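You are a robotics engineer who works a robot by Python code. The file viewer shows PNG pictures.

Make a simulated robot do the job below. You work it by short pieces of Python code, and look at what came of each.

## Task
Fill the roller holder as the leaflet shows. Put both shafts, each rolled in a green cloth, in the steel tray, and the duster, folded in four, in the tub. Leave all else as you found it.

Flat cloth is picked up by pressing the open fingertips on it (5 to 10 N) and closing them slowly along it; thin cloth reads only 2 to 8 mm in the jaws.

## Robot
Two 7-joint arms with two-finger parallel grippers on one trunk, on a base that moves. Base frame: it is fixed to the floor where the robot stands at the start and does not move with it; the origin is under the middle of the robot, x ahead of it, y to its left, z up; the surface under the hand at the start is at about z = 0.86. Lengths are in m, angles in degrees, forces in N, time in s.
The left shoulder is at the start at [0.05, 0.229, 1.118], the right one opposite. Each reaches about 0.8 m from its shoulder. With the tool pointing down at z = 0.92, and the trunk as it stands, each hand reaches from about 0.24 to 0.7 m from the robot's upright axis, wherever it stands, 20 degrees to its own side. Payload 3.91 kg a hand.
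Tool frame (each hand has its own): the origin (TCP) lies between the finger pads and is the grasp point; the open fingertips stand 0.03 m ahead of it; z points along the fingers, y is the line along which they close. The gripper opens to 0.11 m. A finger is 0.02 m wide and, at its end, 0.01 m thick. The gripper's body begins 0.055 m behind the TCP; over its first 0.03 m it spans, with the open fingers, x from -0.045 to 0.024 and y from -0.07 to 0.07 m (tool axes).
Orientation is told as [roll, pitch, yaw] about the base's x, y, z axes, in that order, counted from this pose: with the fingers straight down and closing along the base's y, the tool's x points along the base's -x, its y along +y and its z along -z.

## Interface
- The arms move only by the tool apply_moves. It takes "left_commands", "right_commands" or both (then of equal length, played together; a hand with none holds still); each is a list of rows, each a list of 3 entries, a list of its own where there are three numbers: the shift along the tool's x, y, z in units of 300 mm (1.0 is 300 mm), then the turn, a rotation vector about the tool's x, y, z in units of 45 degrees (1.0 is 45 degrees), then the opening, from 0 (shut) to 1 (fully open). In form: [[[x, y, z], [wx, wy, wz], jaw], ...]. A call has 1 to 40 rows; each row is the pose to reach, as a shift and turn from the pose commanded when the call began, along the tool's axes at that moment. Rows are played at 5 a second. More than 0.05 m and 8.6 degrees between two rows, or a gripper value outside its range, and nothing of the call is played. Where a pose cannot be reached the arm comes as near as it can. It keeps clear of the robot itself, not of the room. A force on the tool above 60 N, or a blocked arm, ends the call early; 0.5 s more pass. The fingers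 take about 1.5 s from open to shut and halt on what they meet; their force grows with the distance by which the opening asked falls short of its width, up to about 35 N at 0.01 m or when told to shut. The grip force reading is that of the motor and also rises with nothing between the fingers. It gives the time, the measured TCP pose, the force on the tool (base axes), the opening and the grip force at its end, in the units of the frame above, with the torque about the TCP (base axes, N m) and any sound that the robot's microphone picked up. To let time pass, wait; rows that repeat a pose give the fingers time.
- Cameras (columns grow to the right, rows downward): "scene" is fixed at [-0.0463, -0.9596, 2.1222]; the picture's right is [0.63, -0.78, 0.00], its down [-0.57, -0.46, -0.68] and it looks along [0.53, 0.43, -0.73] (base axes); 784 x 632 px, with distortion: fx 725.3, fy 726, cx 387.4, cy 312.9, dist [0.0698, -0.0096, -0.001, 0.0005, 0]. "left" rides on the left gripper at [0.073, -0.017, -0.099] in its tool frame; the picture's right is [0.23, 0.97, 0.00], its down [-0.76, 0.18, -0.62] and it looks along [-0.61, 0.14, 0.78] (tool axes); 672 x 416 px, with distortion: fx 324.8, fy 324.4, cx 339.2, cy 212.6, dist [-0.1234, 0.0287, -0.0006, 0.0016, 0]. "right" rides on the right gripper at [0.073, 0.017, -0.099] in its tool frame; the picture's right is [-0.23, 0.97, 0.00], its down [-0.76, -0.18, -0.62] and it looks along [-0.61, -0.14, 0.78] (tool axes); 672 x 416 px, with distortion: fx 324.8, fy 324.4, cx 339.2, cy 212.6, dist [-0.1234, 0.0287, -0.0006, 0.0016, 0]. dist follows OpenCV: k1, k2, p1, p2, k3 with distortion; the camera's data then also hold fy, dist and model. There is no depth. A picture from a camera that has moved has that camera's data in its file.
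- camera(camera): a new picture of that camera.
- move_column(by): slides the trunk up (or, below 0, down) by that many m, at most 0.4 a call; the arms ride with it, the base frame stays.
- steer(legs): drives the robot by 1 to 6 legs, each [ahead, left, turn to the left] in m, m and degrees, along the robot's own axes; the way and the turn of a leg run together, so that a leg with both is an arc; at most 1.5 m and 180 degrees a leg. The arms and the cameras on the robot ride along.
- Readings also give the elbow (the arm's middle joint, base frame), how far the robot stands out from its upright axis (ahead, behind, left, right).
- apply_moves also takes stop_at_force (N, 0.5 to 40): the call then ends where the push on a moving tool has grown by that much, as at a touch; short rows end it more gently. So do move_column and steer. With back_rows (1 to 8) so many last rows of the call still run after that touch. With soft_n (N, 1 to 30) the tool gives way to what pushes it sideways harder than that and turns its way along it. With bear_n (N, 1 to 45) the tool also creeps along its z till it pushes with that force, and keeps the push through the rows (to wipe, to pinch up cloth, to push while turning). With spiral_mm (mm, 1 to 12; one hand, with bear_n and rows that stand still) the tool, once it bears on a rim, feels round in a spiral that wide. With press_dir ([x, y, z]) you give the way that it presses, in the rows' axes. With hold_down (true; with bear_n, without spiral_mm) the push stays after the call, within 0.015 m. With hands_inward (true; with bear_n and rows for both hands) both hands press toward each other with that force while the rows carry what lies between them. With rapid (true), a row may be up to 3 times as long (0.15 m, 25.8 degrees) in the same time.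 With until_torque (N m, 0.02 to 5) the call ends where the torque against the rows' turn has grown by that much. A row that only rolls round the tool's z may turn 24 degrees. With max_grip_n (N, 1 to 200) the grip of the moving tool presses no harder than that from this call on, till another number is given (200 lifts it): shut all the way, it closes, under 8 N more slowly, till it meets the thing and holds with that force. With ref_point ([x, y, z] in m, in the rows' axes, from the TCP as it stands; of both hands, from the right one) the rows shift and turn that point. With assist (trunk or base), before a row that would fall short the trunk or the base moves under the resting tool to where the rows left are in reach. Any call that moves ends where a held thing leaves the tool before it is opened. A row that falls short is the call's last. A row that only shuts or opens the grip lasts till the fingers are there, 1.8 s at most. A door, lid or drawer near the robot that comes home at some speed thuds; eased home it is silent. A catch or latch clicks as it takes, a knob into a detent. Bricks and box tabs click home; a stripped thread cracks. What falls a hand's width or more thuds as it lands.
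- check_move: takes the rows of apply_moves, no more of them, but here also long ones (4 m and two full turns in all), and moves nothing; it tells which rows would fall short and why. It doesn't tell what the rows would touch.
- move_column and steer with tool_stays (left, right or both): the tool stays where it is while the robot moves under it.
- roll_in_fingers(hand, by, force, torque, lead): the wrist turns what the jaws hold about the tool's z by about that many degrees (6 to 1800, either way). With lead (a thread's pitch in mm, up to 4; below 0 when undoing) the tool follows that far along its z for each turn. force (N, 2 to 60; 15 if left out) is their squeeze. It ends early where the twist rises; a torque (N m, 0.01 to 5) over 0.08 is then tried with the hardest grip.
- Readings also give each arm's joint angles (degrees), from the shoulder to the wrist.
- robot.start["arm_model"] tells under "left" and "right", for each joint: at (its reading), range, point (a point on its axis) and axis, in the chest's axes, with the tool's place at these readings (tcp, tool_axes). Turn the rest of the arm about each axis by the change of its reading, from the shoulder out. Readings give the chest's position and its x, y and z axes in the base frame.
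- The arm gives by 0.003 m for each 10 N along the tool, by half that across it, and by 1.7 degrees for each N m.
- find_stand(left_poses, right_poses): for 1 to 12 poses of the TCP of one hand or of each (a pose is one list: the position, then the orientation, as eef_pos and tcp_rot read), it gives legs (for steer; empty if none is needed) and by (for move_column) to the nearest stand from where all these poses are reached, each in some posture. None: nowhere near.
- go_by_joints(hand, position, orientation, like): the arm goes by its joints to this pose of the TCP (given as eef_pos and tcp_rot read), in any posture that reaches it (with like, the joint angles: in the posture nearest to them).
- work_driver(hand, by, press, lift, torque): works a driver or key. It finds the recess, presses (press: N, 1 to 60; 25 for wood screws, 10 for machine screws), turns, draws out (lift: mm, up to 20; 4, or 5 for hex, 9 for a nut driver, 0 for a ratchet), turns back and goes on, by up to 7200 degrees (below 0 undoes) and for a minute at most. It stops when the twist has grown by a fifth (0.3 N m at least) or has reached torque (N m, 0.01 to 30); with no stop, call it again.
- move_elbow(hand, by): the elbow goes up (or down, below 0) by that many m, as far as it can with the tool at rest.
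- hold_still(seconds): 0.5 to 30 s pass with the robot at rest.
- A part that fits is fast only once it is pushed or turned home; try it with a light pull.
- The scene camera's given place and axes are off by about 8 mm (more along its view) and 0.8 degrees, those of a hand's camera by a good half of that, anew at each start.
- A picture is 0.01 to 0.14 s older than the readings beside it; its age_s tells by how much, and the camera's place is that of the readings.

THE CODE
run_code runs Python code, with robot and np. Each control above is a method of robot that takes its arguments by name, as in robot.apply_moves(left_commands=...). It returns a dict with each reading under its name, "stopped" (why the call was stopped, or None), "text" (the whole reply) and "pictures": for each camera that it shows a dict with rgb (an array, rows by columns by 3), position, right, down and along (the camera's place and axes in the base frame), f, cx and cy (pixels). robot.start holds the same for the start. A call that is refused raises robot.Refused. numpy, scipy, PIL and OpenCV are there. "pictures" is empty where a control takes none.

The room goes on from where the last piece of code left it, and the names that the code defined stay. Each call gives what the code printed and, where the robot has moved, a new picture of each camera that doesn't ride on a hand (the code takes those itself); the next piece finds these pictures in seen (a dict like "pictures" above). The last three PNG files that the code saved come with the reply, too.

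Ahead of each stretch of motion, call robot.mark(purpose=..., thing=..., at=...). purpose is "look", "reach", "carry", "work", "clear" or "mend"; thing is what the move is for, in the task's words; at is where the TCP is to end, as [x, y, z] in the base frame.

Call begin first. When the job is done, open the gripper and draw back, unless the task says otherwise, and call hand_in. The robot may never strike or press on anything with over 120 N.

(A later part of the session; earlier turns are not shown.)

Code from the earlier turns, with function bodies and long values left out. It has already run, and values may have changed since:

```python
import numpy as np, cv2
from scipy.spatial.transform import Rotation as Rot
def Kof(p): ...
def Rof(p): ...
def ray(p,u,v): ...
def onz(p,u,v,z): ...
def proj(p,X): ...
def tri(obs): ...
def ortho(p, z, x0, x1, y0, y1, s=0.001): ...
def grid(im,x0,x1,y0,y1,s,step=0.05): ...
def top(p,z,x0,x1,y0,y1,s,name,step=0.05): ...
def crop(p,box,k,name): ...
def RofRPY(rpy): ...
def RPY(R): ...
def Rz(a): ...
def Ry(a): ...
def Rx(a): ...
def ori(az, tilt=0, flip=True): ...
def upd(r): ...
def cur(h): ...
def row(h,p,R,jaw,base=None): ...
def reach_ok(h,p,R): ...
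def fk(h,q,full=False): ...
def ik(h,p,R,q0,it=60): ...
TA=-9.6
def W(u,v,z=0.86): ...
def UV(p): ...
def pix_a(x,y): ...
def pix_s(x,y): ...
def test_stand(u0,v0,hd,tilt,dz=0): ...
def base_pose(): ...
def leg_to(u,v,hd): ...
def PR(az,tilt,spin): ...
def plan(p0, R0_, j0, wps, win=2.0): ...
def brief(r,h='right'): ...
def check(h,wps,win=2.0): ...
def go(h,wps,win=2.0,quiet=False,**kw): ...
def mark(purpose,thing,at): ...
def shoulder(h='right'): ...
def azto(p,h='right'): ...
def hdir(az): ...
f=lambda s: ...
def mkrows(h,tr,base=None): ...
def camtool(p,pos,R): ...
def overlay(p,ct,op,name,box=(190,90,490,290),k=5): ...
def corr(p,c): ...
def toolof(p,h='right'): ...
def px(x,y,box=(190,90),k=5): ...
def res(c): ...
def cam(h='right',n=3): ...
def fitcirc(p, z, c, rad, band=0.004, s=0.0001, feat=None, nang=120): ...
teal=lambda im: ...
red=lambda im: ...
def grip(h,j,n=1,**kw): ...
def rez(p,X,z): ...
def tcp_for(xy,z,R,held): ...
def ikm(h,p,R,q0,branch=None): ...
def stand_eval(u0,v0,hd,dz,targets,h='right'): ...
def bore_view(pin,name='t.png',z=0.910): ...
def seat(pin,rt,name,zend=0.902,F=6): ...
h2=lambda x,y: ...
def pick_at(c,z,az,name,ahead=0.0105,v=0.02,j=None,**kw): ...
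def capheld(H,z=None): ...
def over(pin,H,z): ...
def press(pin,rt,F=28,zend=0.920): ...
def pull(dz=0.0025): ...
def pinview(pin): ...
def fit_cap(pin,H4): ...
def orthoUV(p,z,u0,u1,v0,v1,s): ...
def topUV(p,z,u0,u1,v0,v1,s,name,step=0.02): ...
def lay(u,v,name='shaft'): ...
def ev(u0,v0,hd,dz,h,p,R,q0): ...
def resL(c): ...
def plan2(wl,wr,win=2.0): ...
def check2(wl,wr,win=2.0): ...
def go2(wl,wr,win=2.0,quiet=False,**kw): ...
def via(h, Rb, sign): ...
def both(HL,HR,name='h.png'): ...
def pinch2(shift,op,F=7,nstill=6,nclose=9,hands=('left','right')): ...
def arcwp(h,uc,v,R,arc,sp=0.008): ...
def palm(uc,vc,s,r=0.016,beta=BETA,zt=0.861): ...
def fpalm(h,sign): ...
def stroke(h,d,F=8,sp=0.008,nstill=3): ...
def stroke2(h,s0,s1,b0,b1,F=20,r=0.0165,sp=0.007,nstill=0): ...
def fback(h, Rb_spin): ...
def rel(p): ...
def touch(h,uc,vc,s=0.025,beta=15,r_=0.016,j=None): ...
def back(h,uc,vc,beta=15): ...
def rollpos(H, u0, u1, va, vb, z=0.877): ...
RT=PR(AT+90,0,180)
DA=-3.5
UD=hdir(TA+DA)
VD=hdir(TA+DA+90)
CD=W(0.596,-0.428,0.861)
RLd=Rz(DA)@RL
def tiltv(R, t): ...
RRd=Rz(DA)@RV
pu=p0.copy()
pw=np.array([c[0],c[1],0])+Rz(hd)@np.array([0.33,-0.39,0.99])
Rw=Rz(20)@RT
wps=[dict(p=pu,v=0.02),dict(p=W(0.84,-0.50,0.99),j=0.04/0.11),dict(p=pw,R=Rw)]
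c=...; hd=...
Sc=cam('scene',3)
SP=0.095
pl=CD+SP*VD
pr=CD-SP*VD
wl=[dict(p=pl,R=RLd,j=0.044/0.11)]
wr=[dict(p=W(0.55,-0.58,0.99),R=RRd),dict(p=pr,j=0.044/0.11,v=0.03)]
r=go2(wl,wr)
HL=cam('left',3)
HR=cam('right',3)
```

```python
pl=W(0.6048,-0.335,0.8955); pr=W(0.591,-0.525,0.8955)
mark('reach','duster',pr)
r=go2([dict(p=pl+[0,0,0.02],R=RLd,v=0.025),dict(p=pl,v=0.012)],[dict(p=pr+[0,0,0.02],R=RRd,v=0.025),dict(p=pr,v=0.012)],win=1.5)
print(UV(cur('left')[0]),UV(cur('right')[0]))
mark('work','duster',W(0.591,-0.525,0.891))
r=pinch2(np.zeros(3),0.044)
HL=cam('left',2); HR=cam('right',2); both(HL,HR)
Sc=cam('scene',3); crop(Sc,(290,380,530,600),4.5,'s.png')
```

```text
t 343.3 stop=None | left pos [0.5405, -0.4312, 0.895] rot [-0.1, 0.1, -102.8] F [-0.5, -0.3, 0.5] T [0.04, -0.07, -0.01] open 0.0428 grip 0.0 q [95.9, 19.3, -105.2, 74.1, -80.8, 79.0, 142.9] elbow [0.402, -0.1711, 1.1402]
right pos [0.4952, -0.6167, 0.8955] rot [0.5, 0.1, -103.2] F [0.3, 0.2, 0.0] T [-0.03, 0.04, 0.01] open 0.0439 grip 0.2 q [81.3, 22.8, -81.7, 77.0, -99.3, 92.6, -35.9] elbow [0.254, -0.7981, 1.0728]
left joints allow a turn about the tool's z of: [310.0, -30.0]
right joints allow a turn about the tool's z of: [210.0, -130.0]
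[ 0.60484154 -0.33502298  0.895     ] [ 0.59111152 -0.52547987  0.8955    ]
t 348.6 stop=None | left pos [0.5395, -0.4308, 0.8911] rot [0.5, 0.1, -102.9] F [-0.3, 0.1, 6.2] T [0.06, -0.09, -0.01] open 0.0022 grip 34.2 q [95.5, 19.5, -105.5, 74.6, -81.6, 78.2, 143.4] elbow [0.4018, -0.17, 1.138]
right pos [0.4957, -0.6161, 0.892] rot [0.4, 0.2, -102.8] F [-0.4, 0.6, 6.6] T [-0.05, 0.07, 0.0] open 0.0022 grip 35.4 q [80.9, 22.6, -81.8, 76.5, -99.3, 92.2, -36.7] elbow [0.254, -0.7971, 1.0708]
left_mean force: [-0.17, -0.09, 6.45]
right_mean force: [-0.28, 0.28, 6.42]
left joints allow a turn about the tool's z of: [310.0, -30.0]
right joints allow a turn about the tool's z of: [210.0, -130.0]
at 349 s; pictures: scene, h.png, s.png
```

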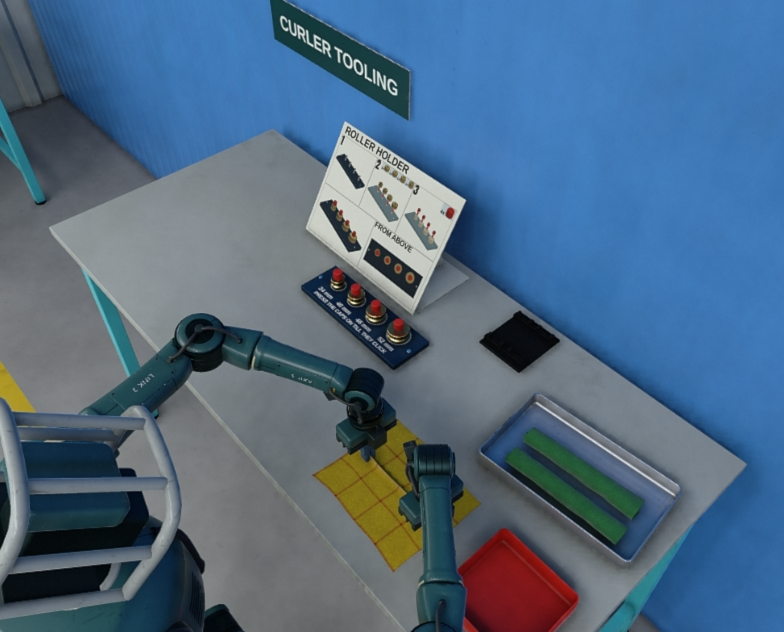

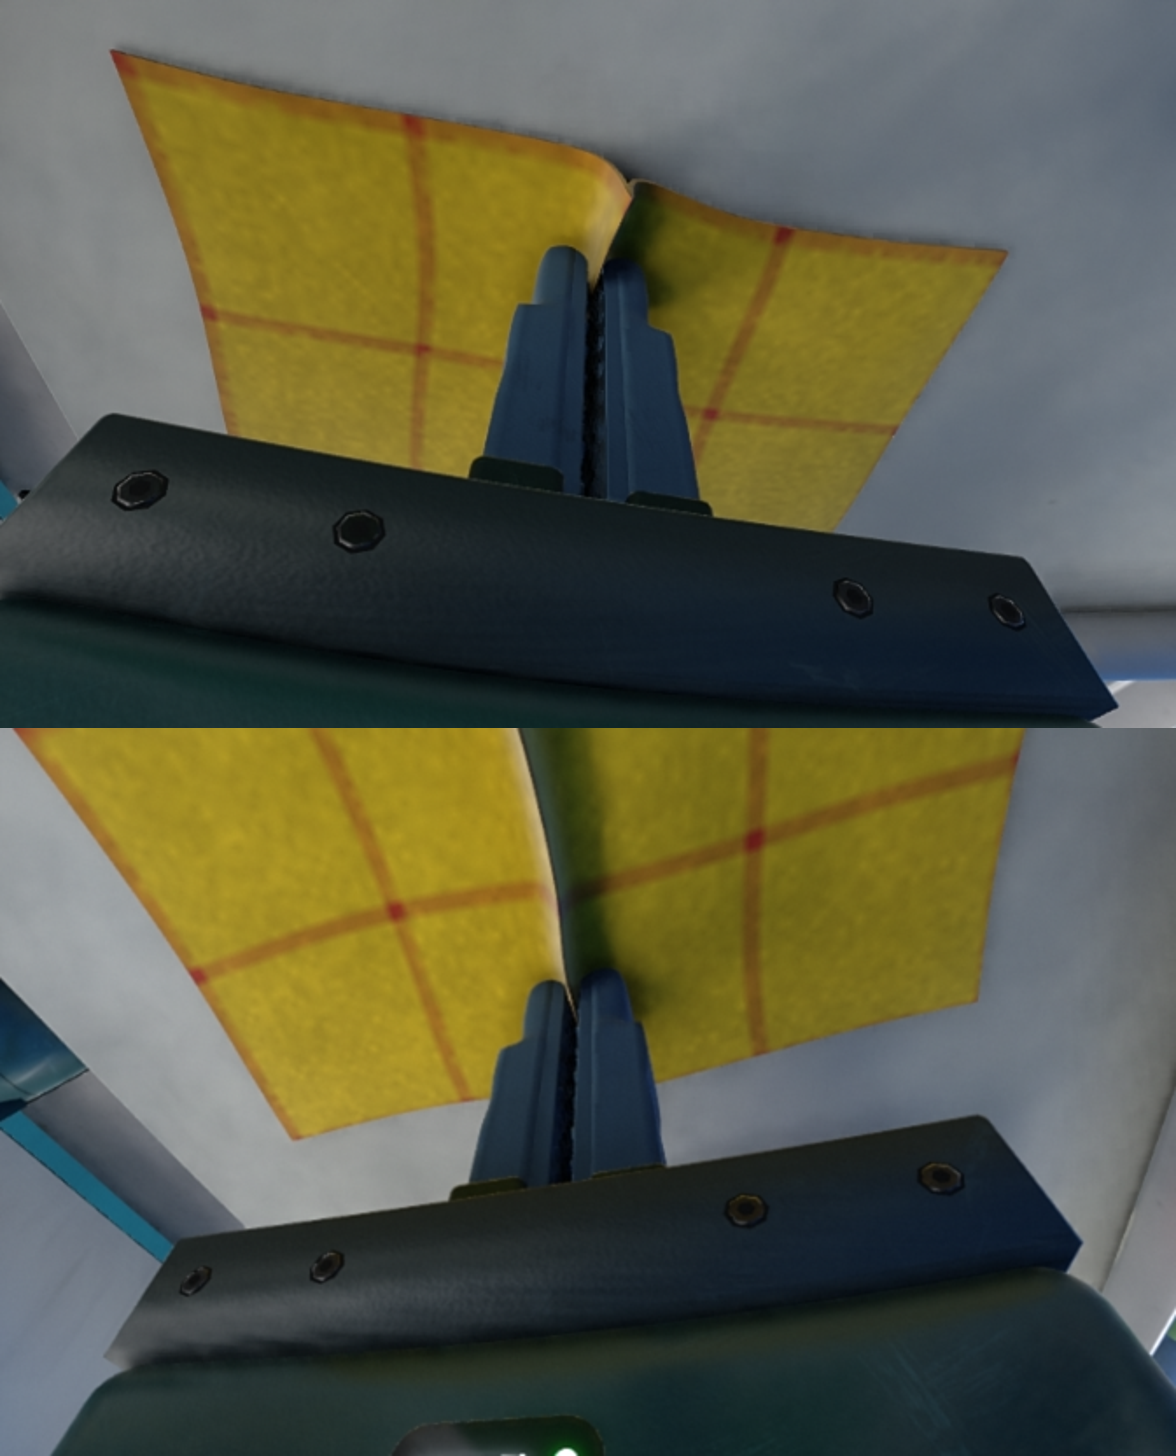

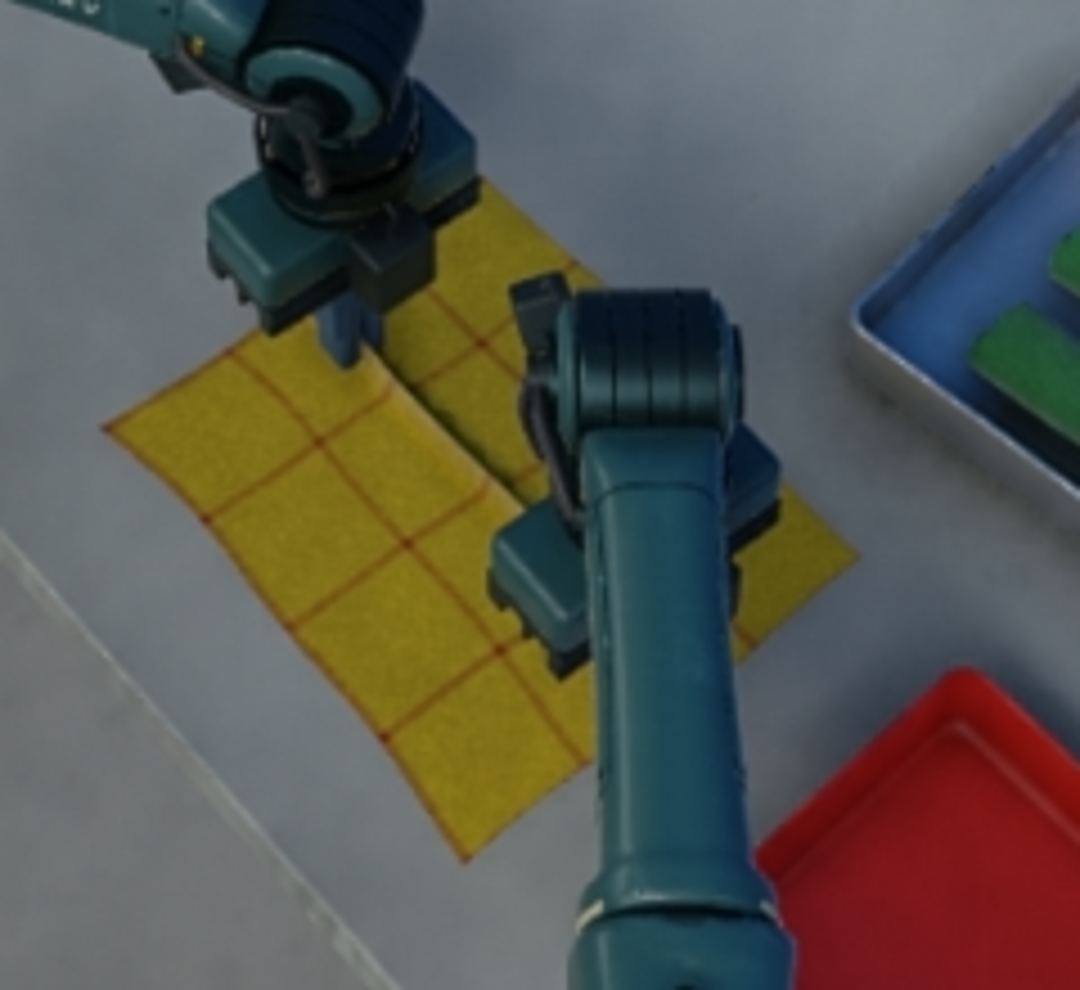

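```python
pl0=cur('left')[0]; pr0=cur('right')[0]
def at2(du,z): 
    a=pl0+du*UD; a[2]=z; b=pr0+du*UD; b[2]=z+0.001; return a,b
a1,b1=at2(0.005,0.93); a2,b2=at2(0.045,1.014)
mark('work','duster (first fold)',b2)
wl=[dict(p=a1,R=RLd,v=0.012),dict(p=a2,v=0.014)]; wr=[dict(p=b1,R=RRd,v=0.012),dict(p=b2,v=0.014)]
r=go2(wl,wr)
HL=cam('left',2); HR=cam('right',2); both(HL,HR)
Sc=cam('scene',3); crop(Sc,(290,350,530,570),4.5,'s.png')
print(UV(cur('left')[0]),UV(cur('right')[0]))
```

```text
t 351.5 stop=None | left pos [0.5851, -0.4412, 1.0103] rot [-0.5, -0.1, -103.3] F [-0.4, -0.1, 0.1] T [-0.03, -0.06, -0.01] open 0.0022 grip 34.9 q [103.6, 11.8, -99.8, 54.0, -74.8, 92.5, 130.7] elbow [0.395, -0.21, 1.1841]
right pos [0.5398, -0.6264, 1.0105] rot [0.0, -0.2, -103.2] F [0.3, 0.4, -0.1] T [-0.01, 0.02, 0.0] open 0.0022 grip 35.3 q [93.4, 14.2, -78.2, 57.4, -94.2, 102.6, -46.3] elbow [0.277, -0.757, 1.137]
left joints allow a turn about the tool's z of: [300.0, -40.0]
right joints allow a turn about the tool's z of: [220.0, -120.0]
[ 0.65048465 -0.33744506  1.0103    ] [ 0.6367046  -0.52760615  1.0105    ]
at 353 s; pictures: scene, h.png, s.png
```

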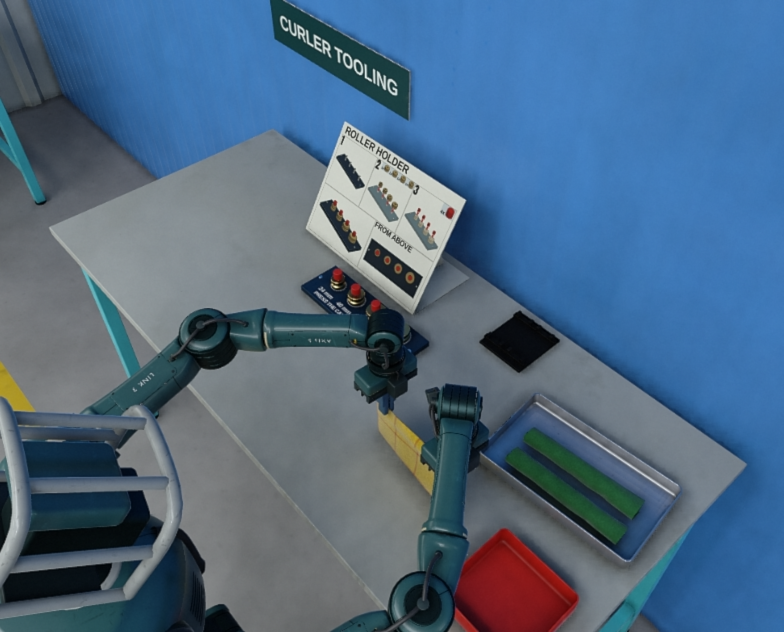

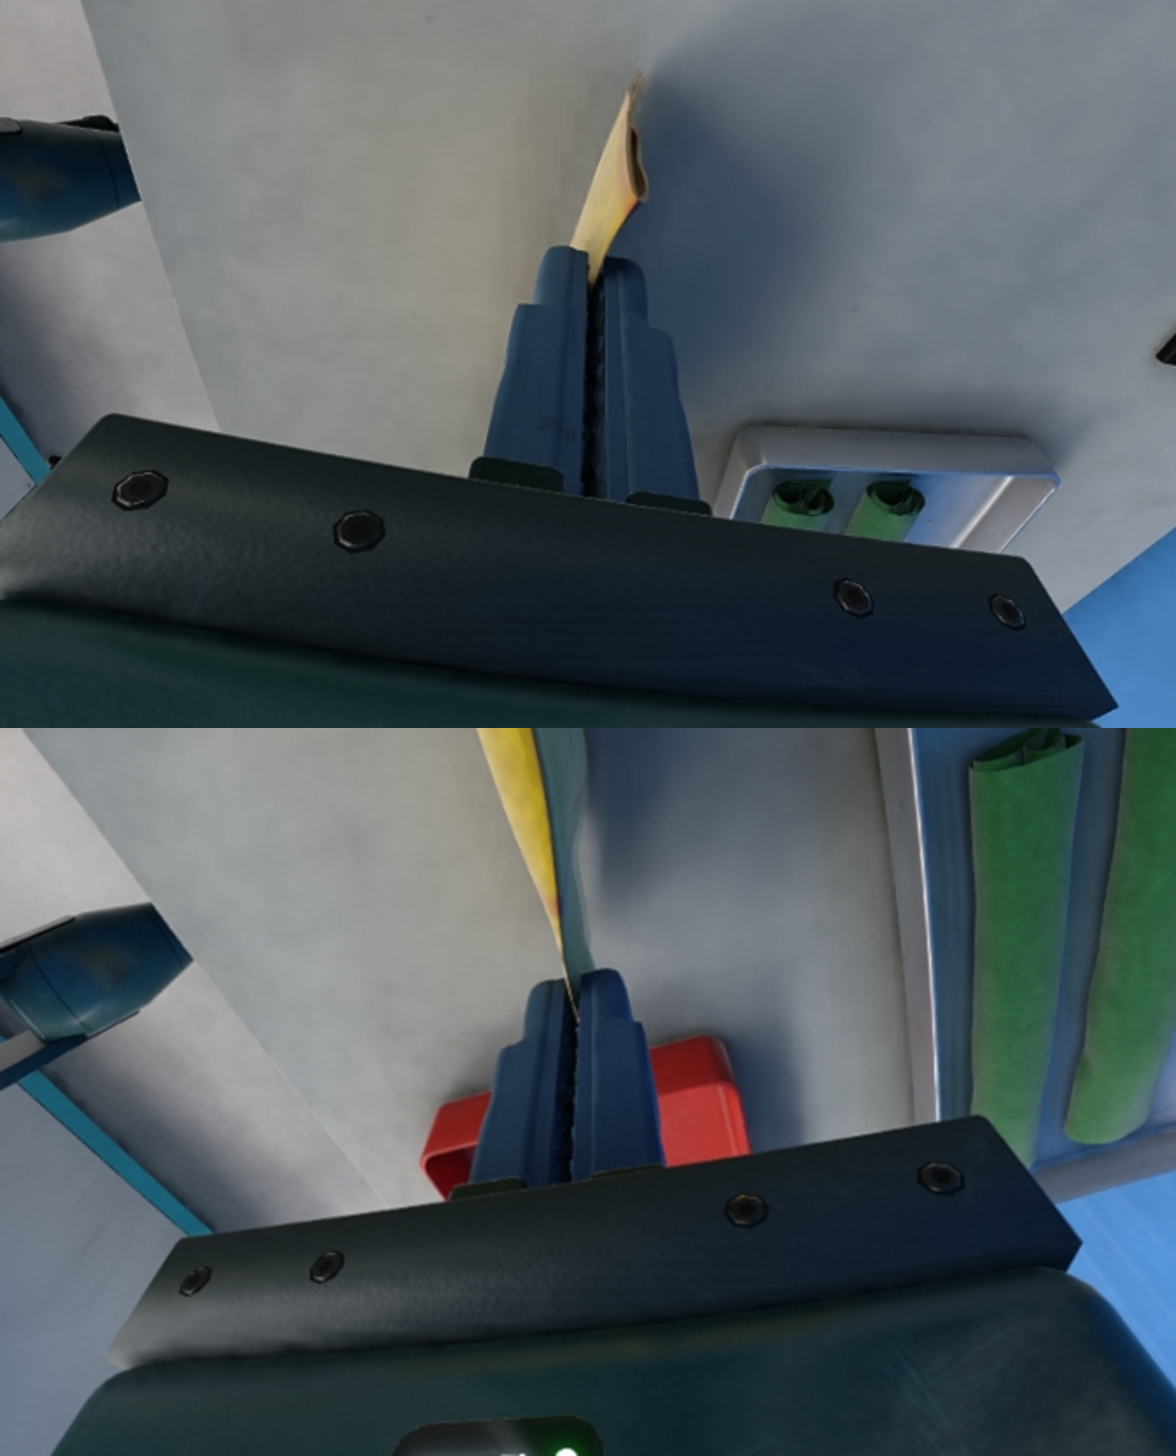

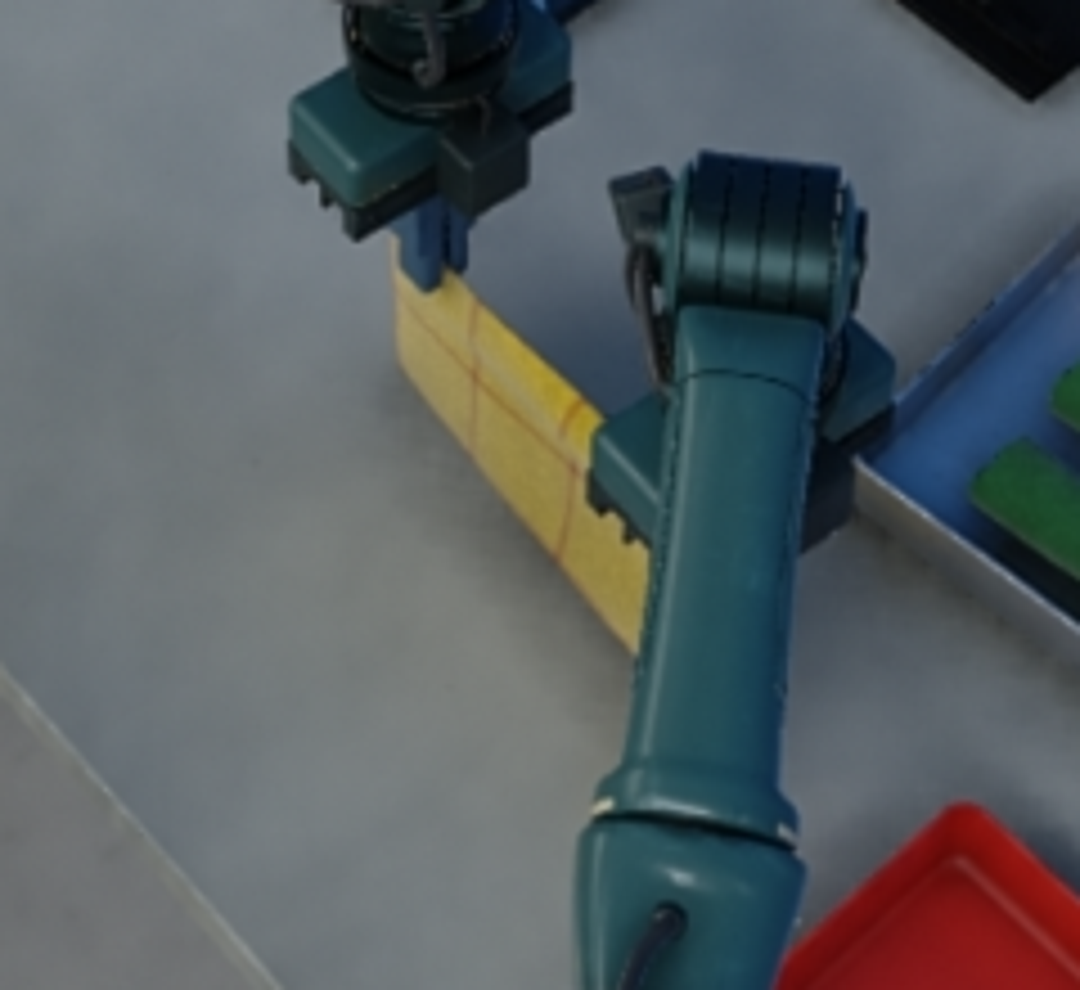

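```python
pl1=cur('left')[0]; pr1=cur('right')[0]
def drape(p0,R,d,axis_tilt,pts,ztab=0.861):
    out=[]
    for du,h,t,v in pts:
        Rt=axis_tilt(R,t); tip=p0+d*du; tip[2]=ztab+h
        out.append(dict(p=tip-0.03*Rt[:,2],R=Rt,v=v,w=4))
    return out
pts=[(0.018,0.106,0,0.011),(0.045,0.090,6,0.011),(0.085,0.055,20,0.011),(0.124,0.013,35,0.010)]
wl=drape(pl1,RLd,-UD,tiltv,pts); wr=drape(pr1,RRd,-UD,tiltv,pts)
r=check2(wl,wr)
print(UV(wl[-1]['p']),UV(wr[-1]['p']))
if 'every row' in r['text']:
    mark('work','duster (first fold)',wr[-1]['p'])
    r=go2(wl,wr)
    HL=cam('left',2); HR=cam('right',2); both(HL,HR)
    Sc=cam('scene',3); crop(Sc,(270,380,510,600),4.5,'s.png')
```

```text
20 rows every row is in reach
[ 0.50954074 -0.32882456  0.89857456] [ 0.49576069 -0.51898565  0.89857456]
t 357.0 stop=None | left pos [0.4474, -0.4093, 0.8987] rot [35.1, -0.1, -102.9] F [-0.3, 0.3, 0.7] T [-0.02, 0.05, -0.02] open 0.0022 grip 35.1 q [68.3, 34.3, -79.6, 123.8, -141.3, 94.4, 172.5] elbow [0.37, -0.0881, 1.0179]
right pos [0.402, -0.5937, 0.899] rot [35.0, 0.0, -103.3] F [-0.5, 1.2, 0.5] T [-0.09, 0.0, -0.07] open 0.0022 grip 35.2 q [78.8, 36.6, -90.7, 125.3, -136.5, 89.1, 0.1] elbow [0.2051, -0.8551, 1.0629]
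left joints allow a turn about the tool's z of: [360.0, -30.0]
right joints allow a turn about the tool's z of: [210.0, -210.0]
at 357 s; pictures: scene, h.png, s.png
```

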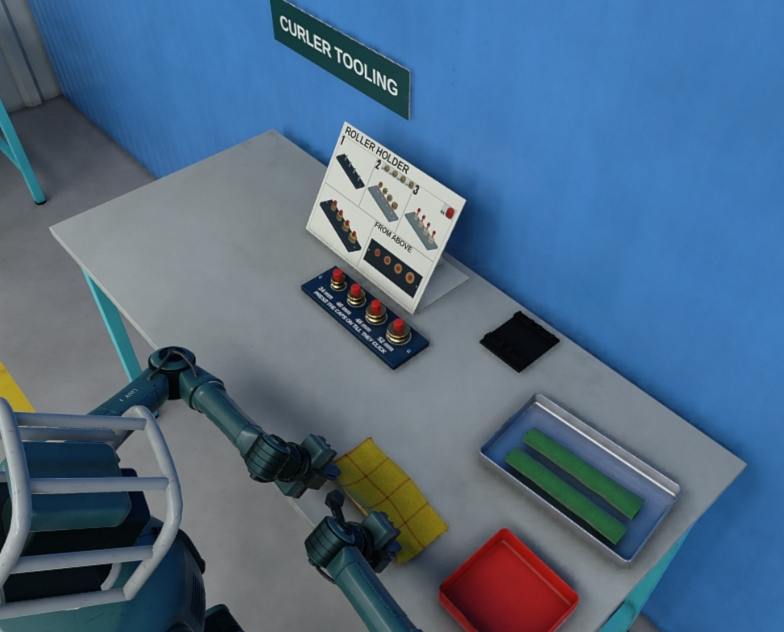

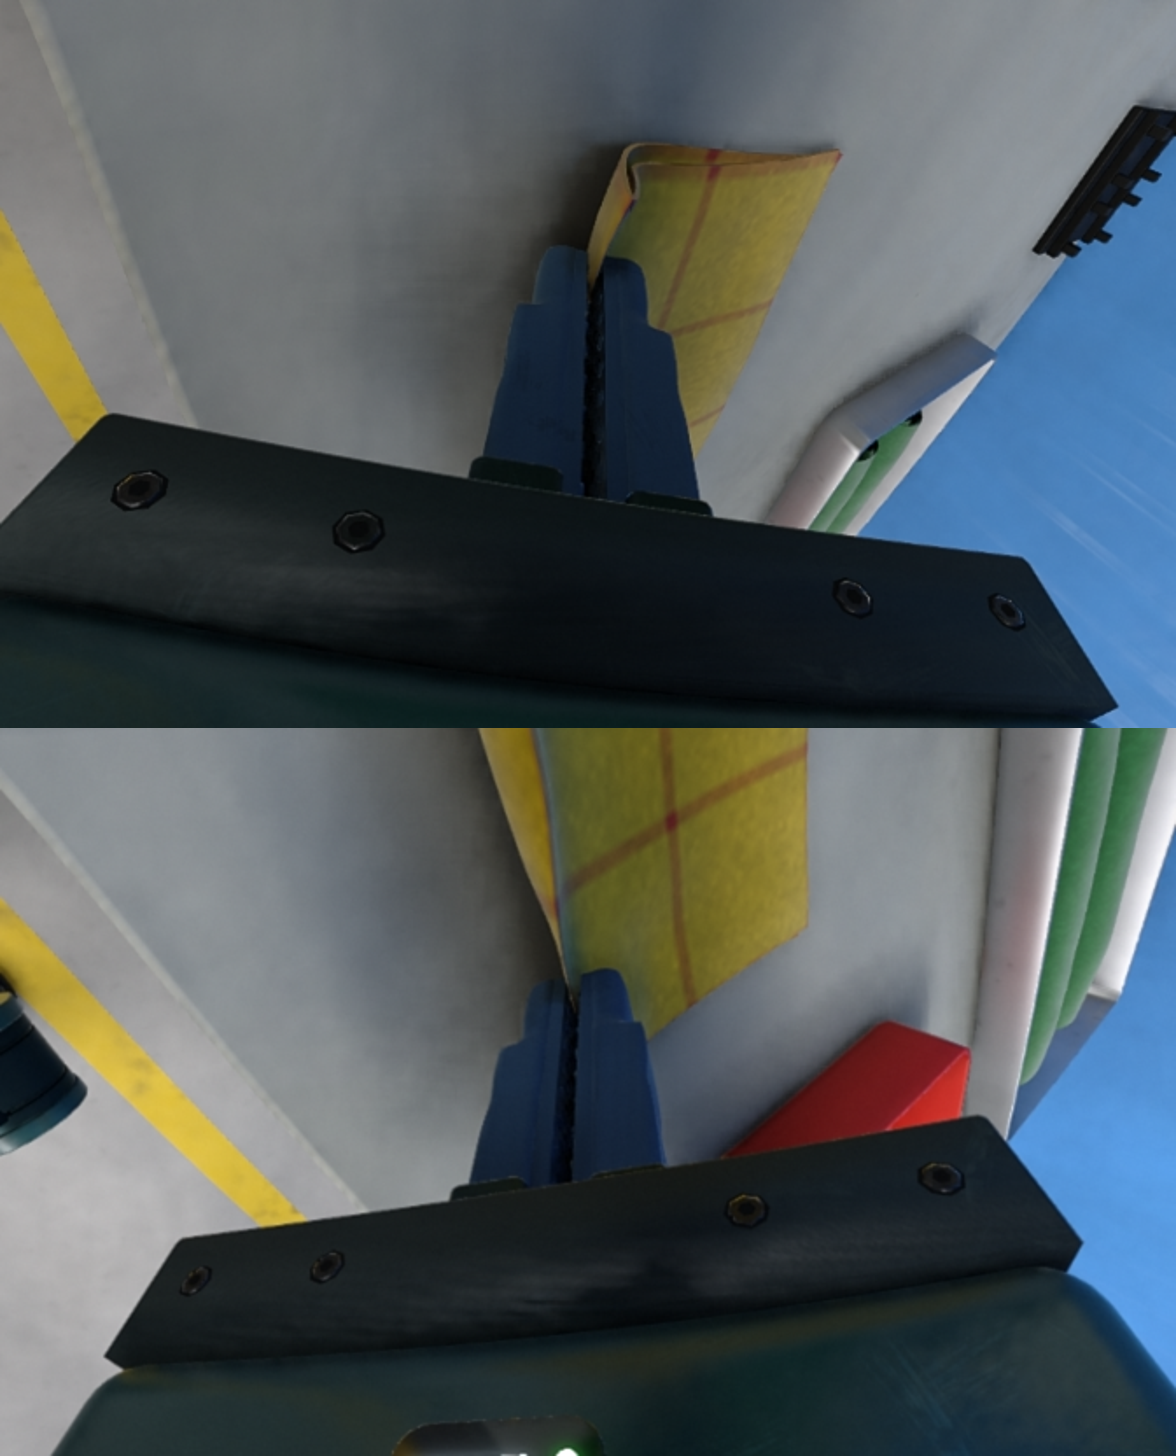

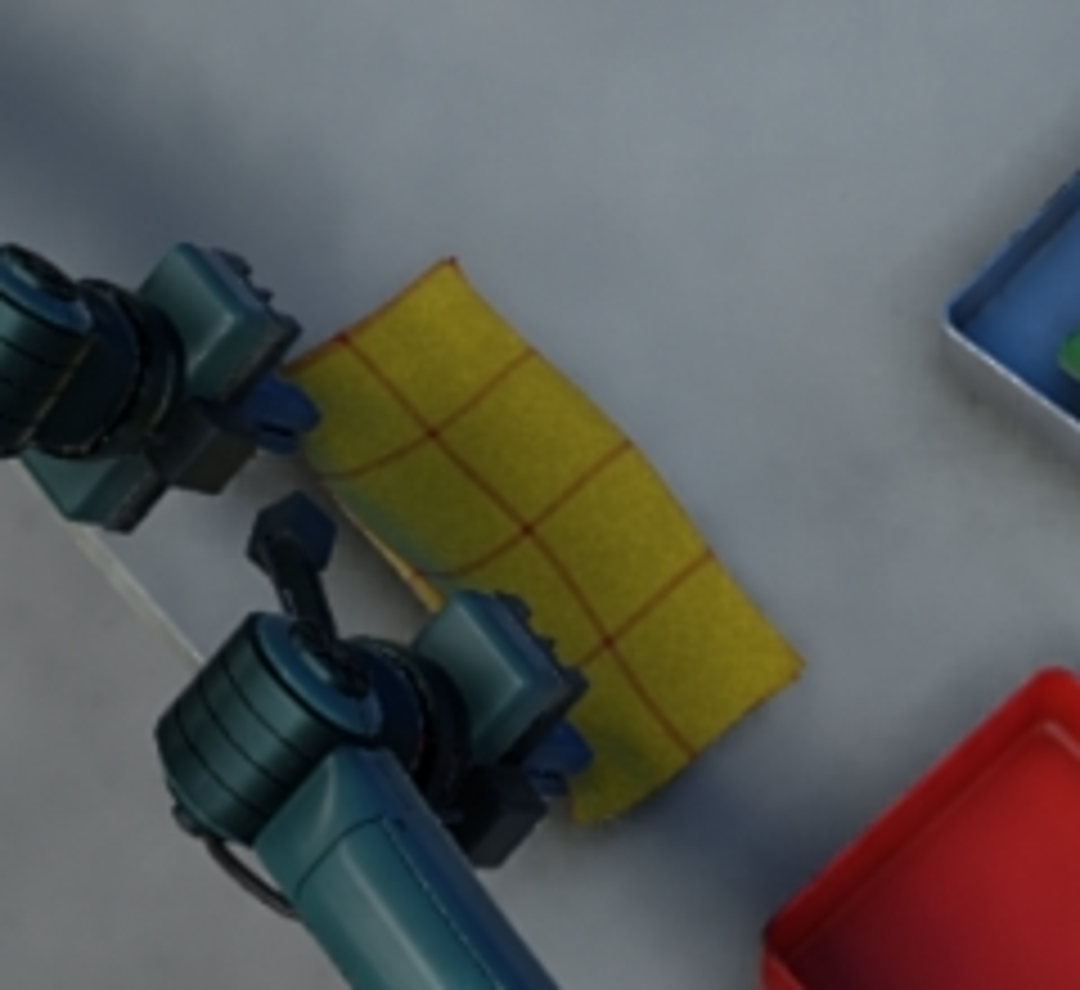

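```python
pl2,Rl2=cur('left'); pr2,Rr2=cur('right')
CS=W(0.566,-0.428,0.861)
RF=PR(TA+DA,0,180)
def rel(p,R): return [dict(p=p-0.003*R[:,2],j=0.018/0.11,n=4),dict(p=p-0.022*R[:,2]+[0,0,0.006],v=0.008),dict(p=p-0.03*R[:,2]+[0,0,0.035],R=Rot.from_rotvec(VD*np.radians(10)).as_matrix()@R,v=0.015)]
hovr=CS.copy(); hovr[2]=0.965
parkl=W(0.49,-0.17,1.0)
wl=rel(pl2,Rl2)+[dict(p=parkl,R=Rz(10)@RLd,j=0.04/0.11,n=11)]
wr=rel(pr2,Rr2)+[dict(p=hovr+[0,0,0.005],R=RF,j=0.05/0.11,n=12)]
r=check2(wl,wr)
print(RPY(RF),RPY(RRd))
if 'every row' in r['text']:
    mark('clear','duster (first fold done)',hovr)
    r=go2(wl,wr)
    HL=cam('left',3); HR=cam('right',3); both(HL,HR)
    Sc=cam('scene',3); crop(Sc,(290,380,530,600),4.5,'s.png')
    topUV(HR,0.863,0.44,0.70,-0.60,-0.26,0.0004,'t.png')
```

```text
24 rows every row is in reach
[  0.    0.  166.9] [   0.     0.  -103.1]
t 362.5 stop=None | left pos [0.4553, -0.2496, 0.9996] rot [-0.1, 0.2, -93.2] F [-0.5, 0.3, 0.8] T [-0.04, -0.07, -0.01] open 0.0398 grip 0.1 q [88.4, 56.1, -73.3, 111.4, -85.1, 104.9, 155.2] elbow [0.3302, 0.0121, 1.112]
right pos [0.4867, -0.5169, 0.9697] rot [-0.1, -0.1, 167.0] F [0.1, 0.1, 0.2] T [0.0, 0.02, 0.0] open 0.0502 grip 0.0 q [87.8, 9.7, -77.6, 74.2, -95.3, 101.0, 64.2] elbow [0.2868, -0.7341, 1.1039]
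left joints allow a turn about the tool's z of: [320.0, -10.0]
right joints allow a turn about the tool's z of: [110.0, -230.0]
at 362 s; pictures: scene, h.png, s.png, t.png
```

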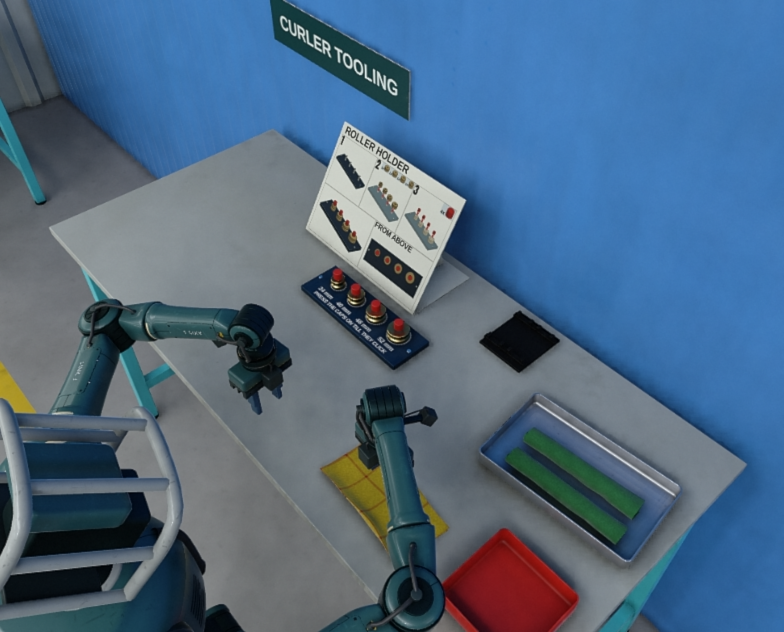

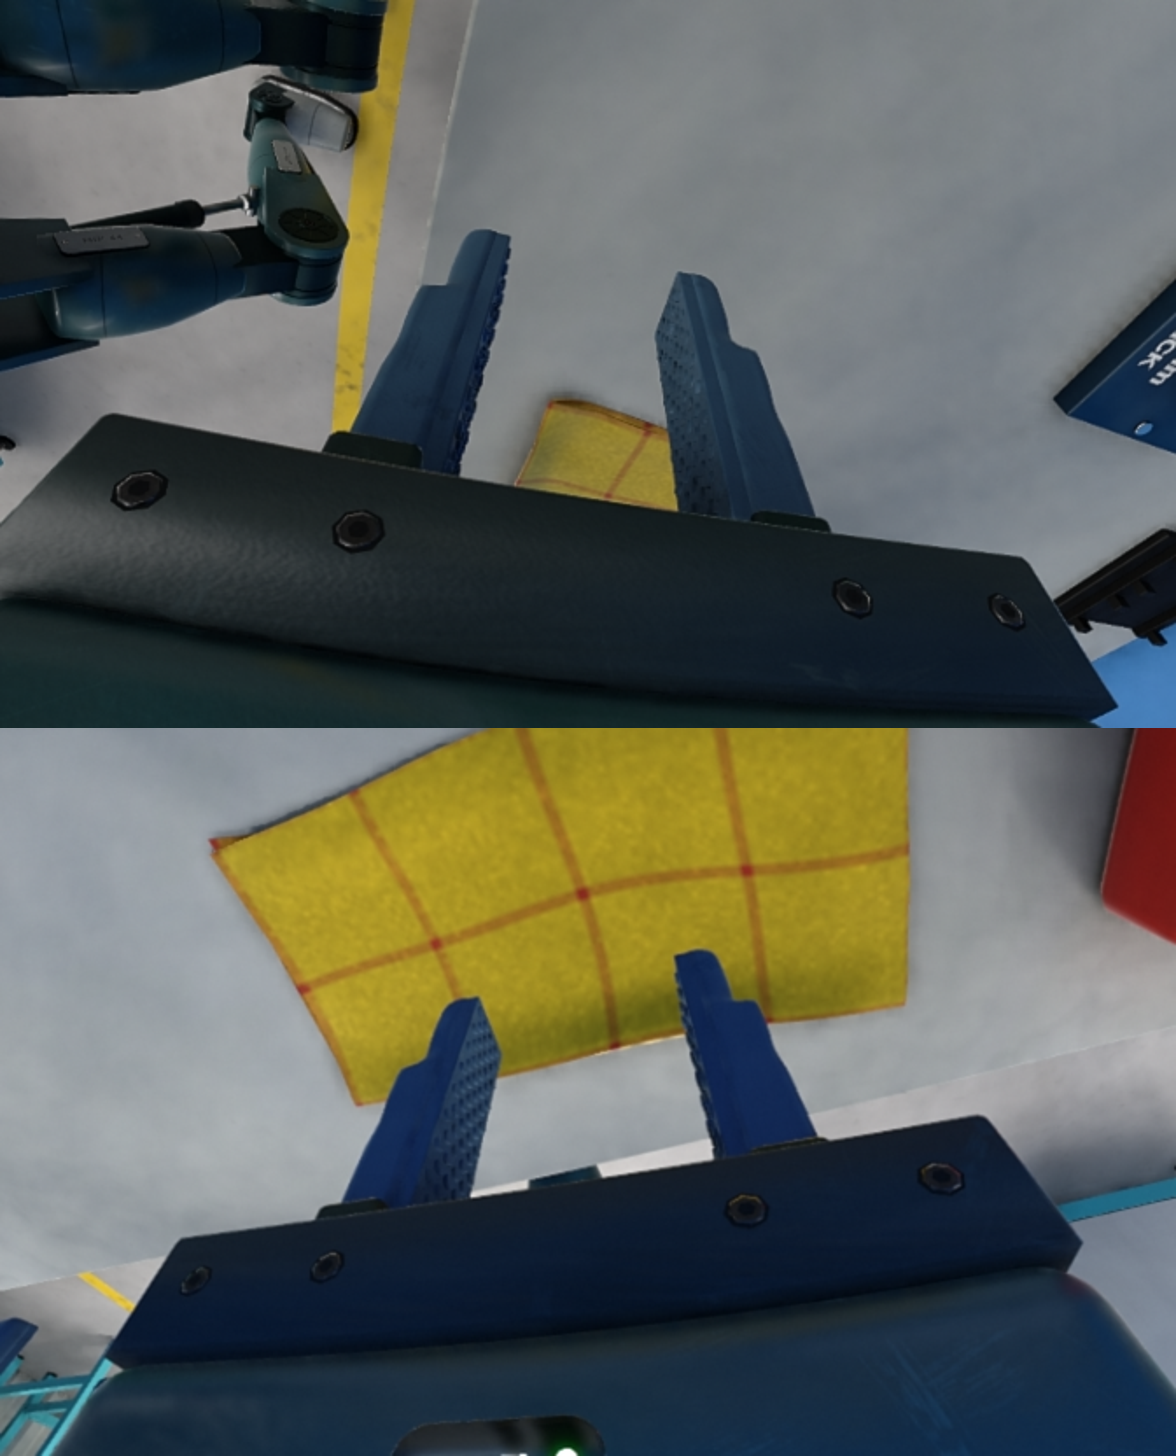

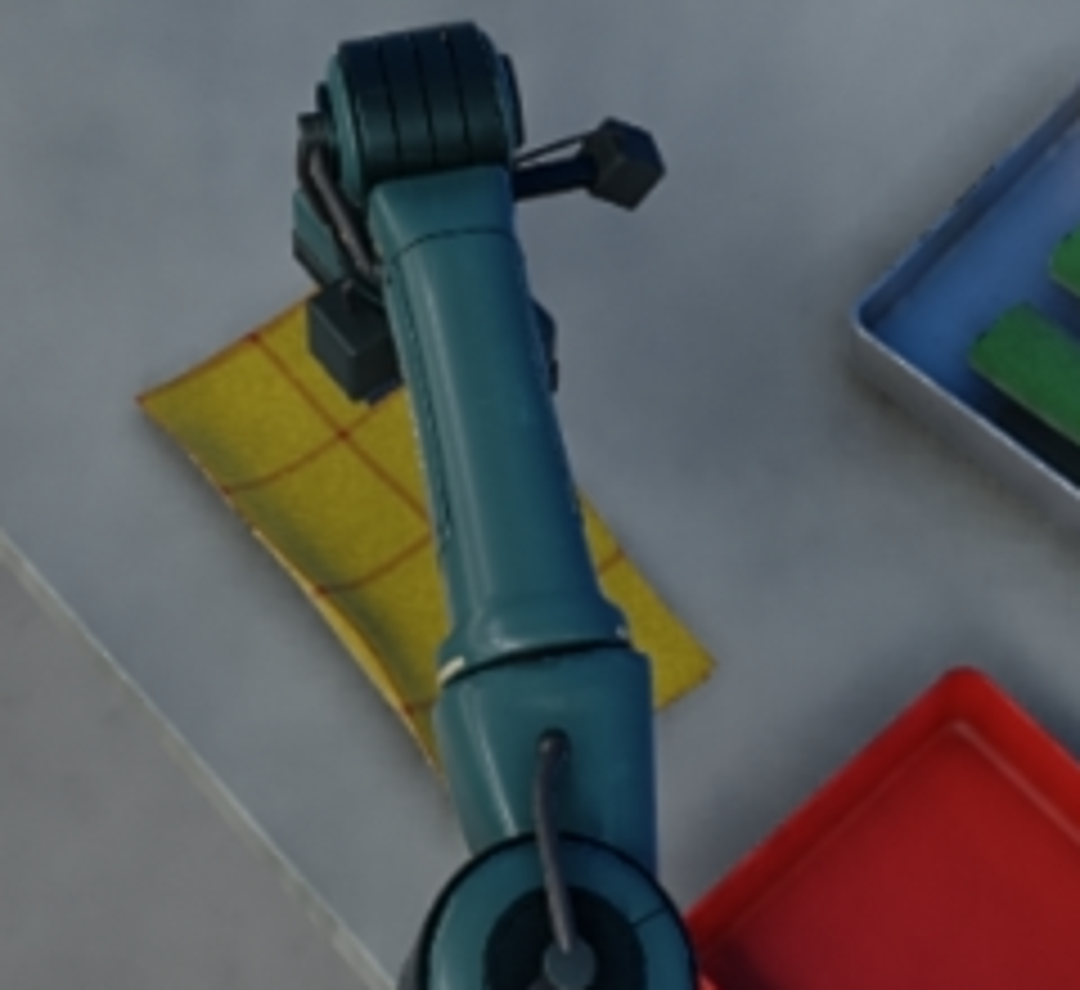

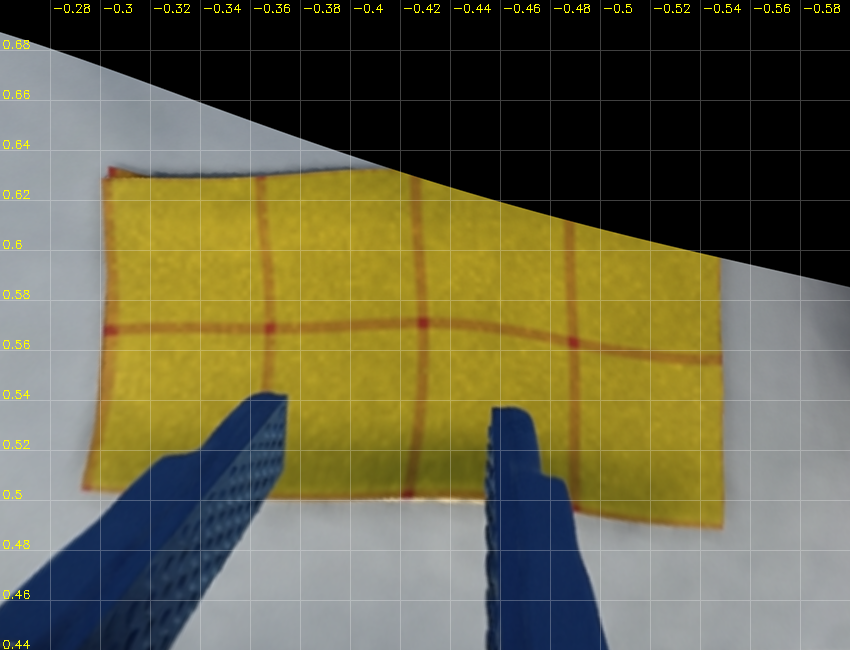

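```python
RF=PR(TA-2.5,0,180)
pg=W(0.567,-0.4258,0.897)
mark('reach','duster (second fold)',pg)
r=go('right',[dict(p=pg+[0,0,0.02],R=RF,v=0.025),dict(p=pg,v=0.012)],win=1.5)
print(UV(cur('right')[0]))
mark('work','duster (second fold)',W(0.567,-0.4258,0.893))
r=pinch2(np.zeros(3),0.05,F=8,nstill=5,nclose=11,hands=('right',))
HL=cam('left',2); HR=cam('right',2); both(HL,HR)
Sc=cam('scene',3); crop(Sc,(290,380,530,600),4.5,'s.png')
```

```text
t 364.1 stop=None | right pos [0.4883, -0.5146, 0.897] rot [-0.1, -0.2, 168.0] F [0.2, 0.2, -0.1] T [-0.03, 0.03, 0.0] open 0.0502 grip 0.0 q [81.4, 9.8, -81.7, 73.9, -99.8, 94.2, 62.6] elbow [0.284, -0.734, 1.0689]
right joints allow a turn about the tool's z of: [110.0, -230.0]
[ 0.56728106 -0.42596038  0.897     ]
t 369.2 stop=None | right pos [0.4885, -0.5141, 0.8933] rot [0.1, 0.3, 167.8] F [0.0, 0.5, 7.5] T [-0.06, -0.03, 0.0] open 0.0027 grip 35.0 q [81.1, 9.7, -82.0, 74.1, -100.4, 93.7, 63.1] elbow [0.284, -0.734, 1.067]
left_mean force: [-0.11, 0.0, 0.58]
right_mean force: [-0.02, 0.39, 7.49]
right joints allow a turn about the tool's z of: [110.0, -230.0]
at 369 s; pictures: scene, h.png, s.png
```

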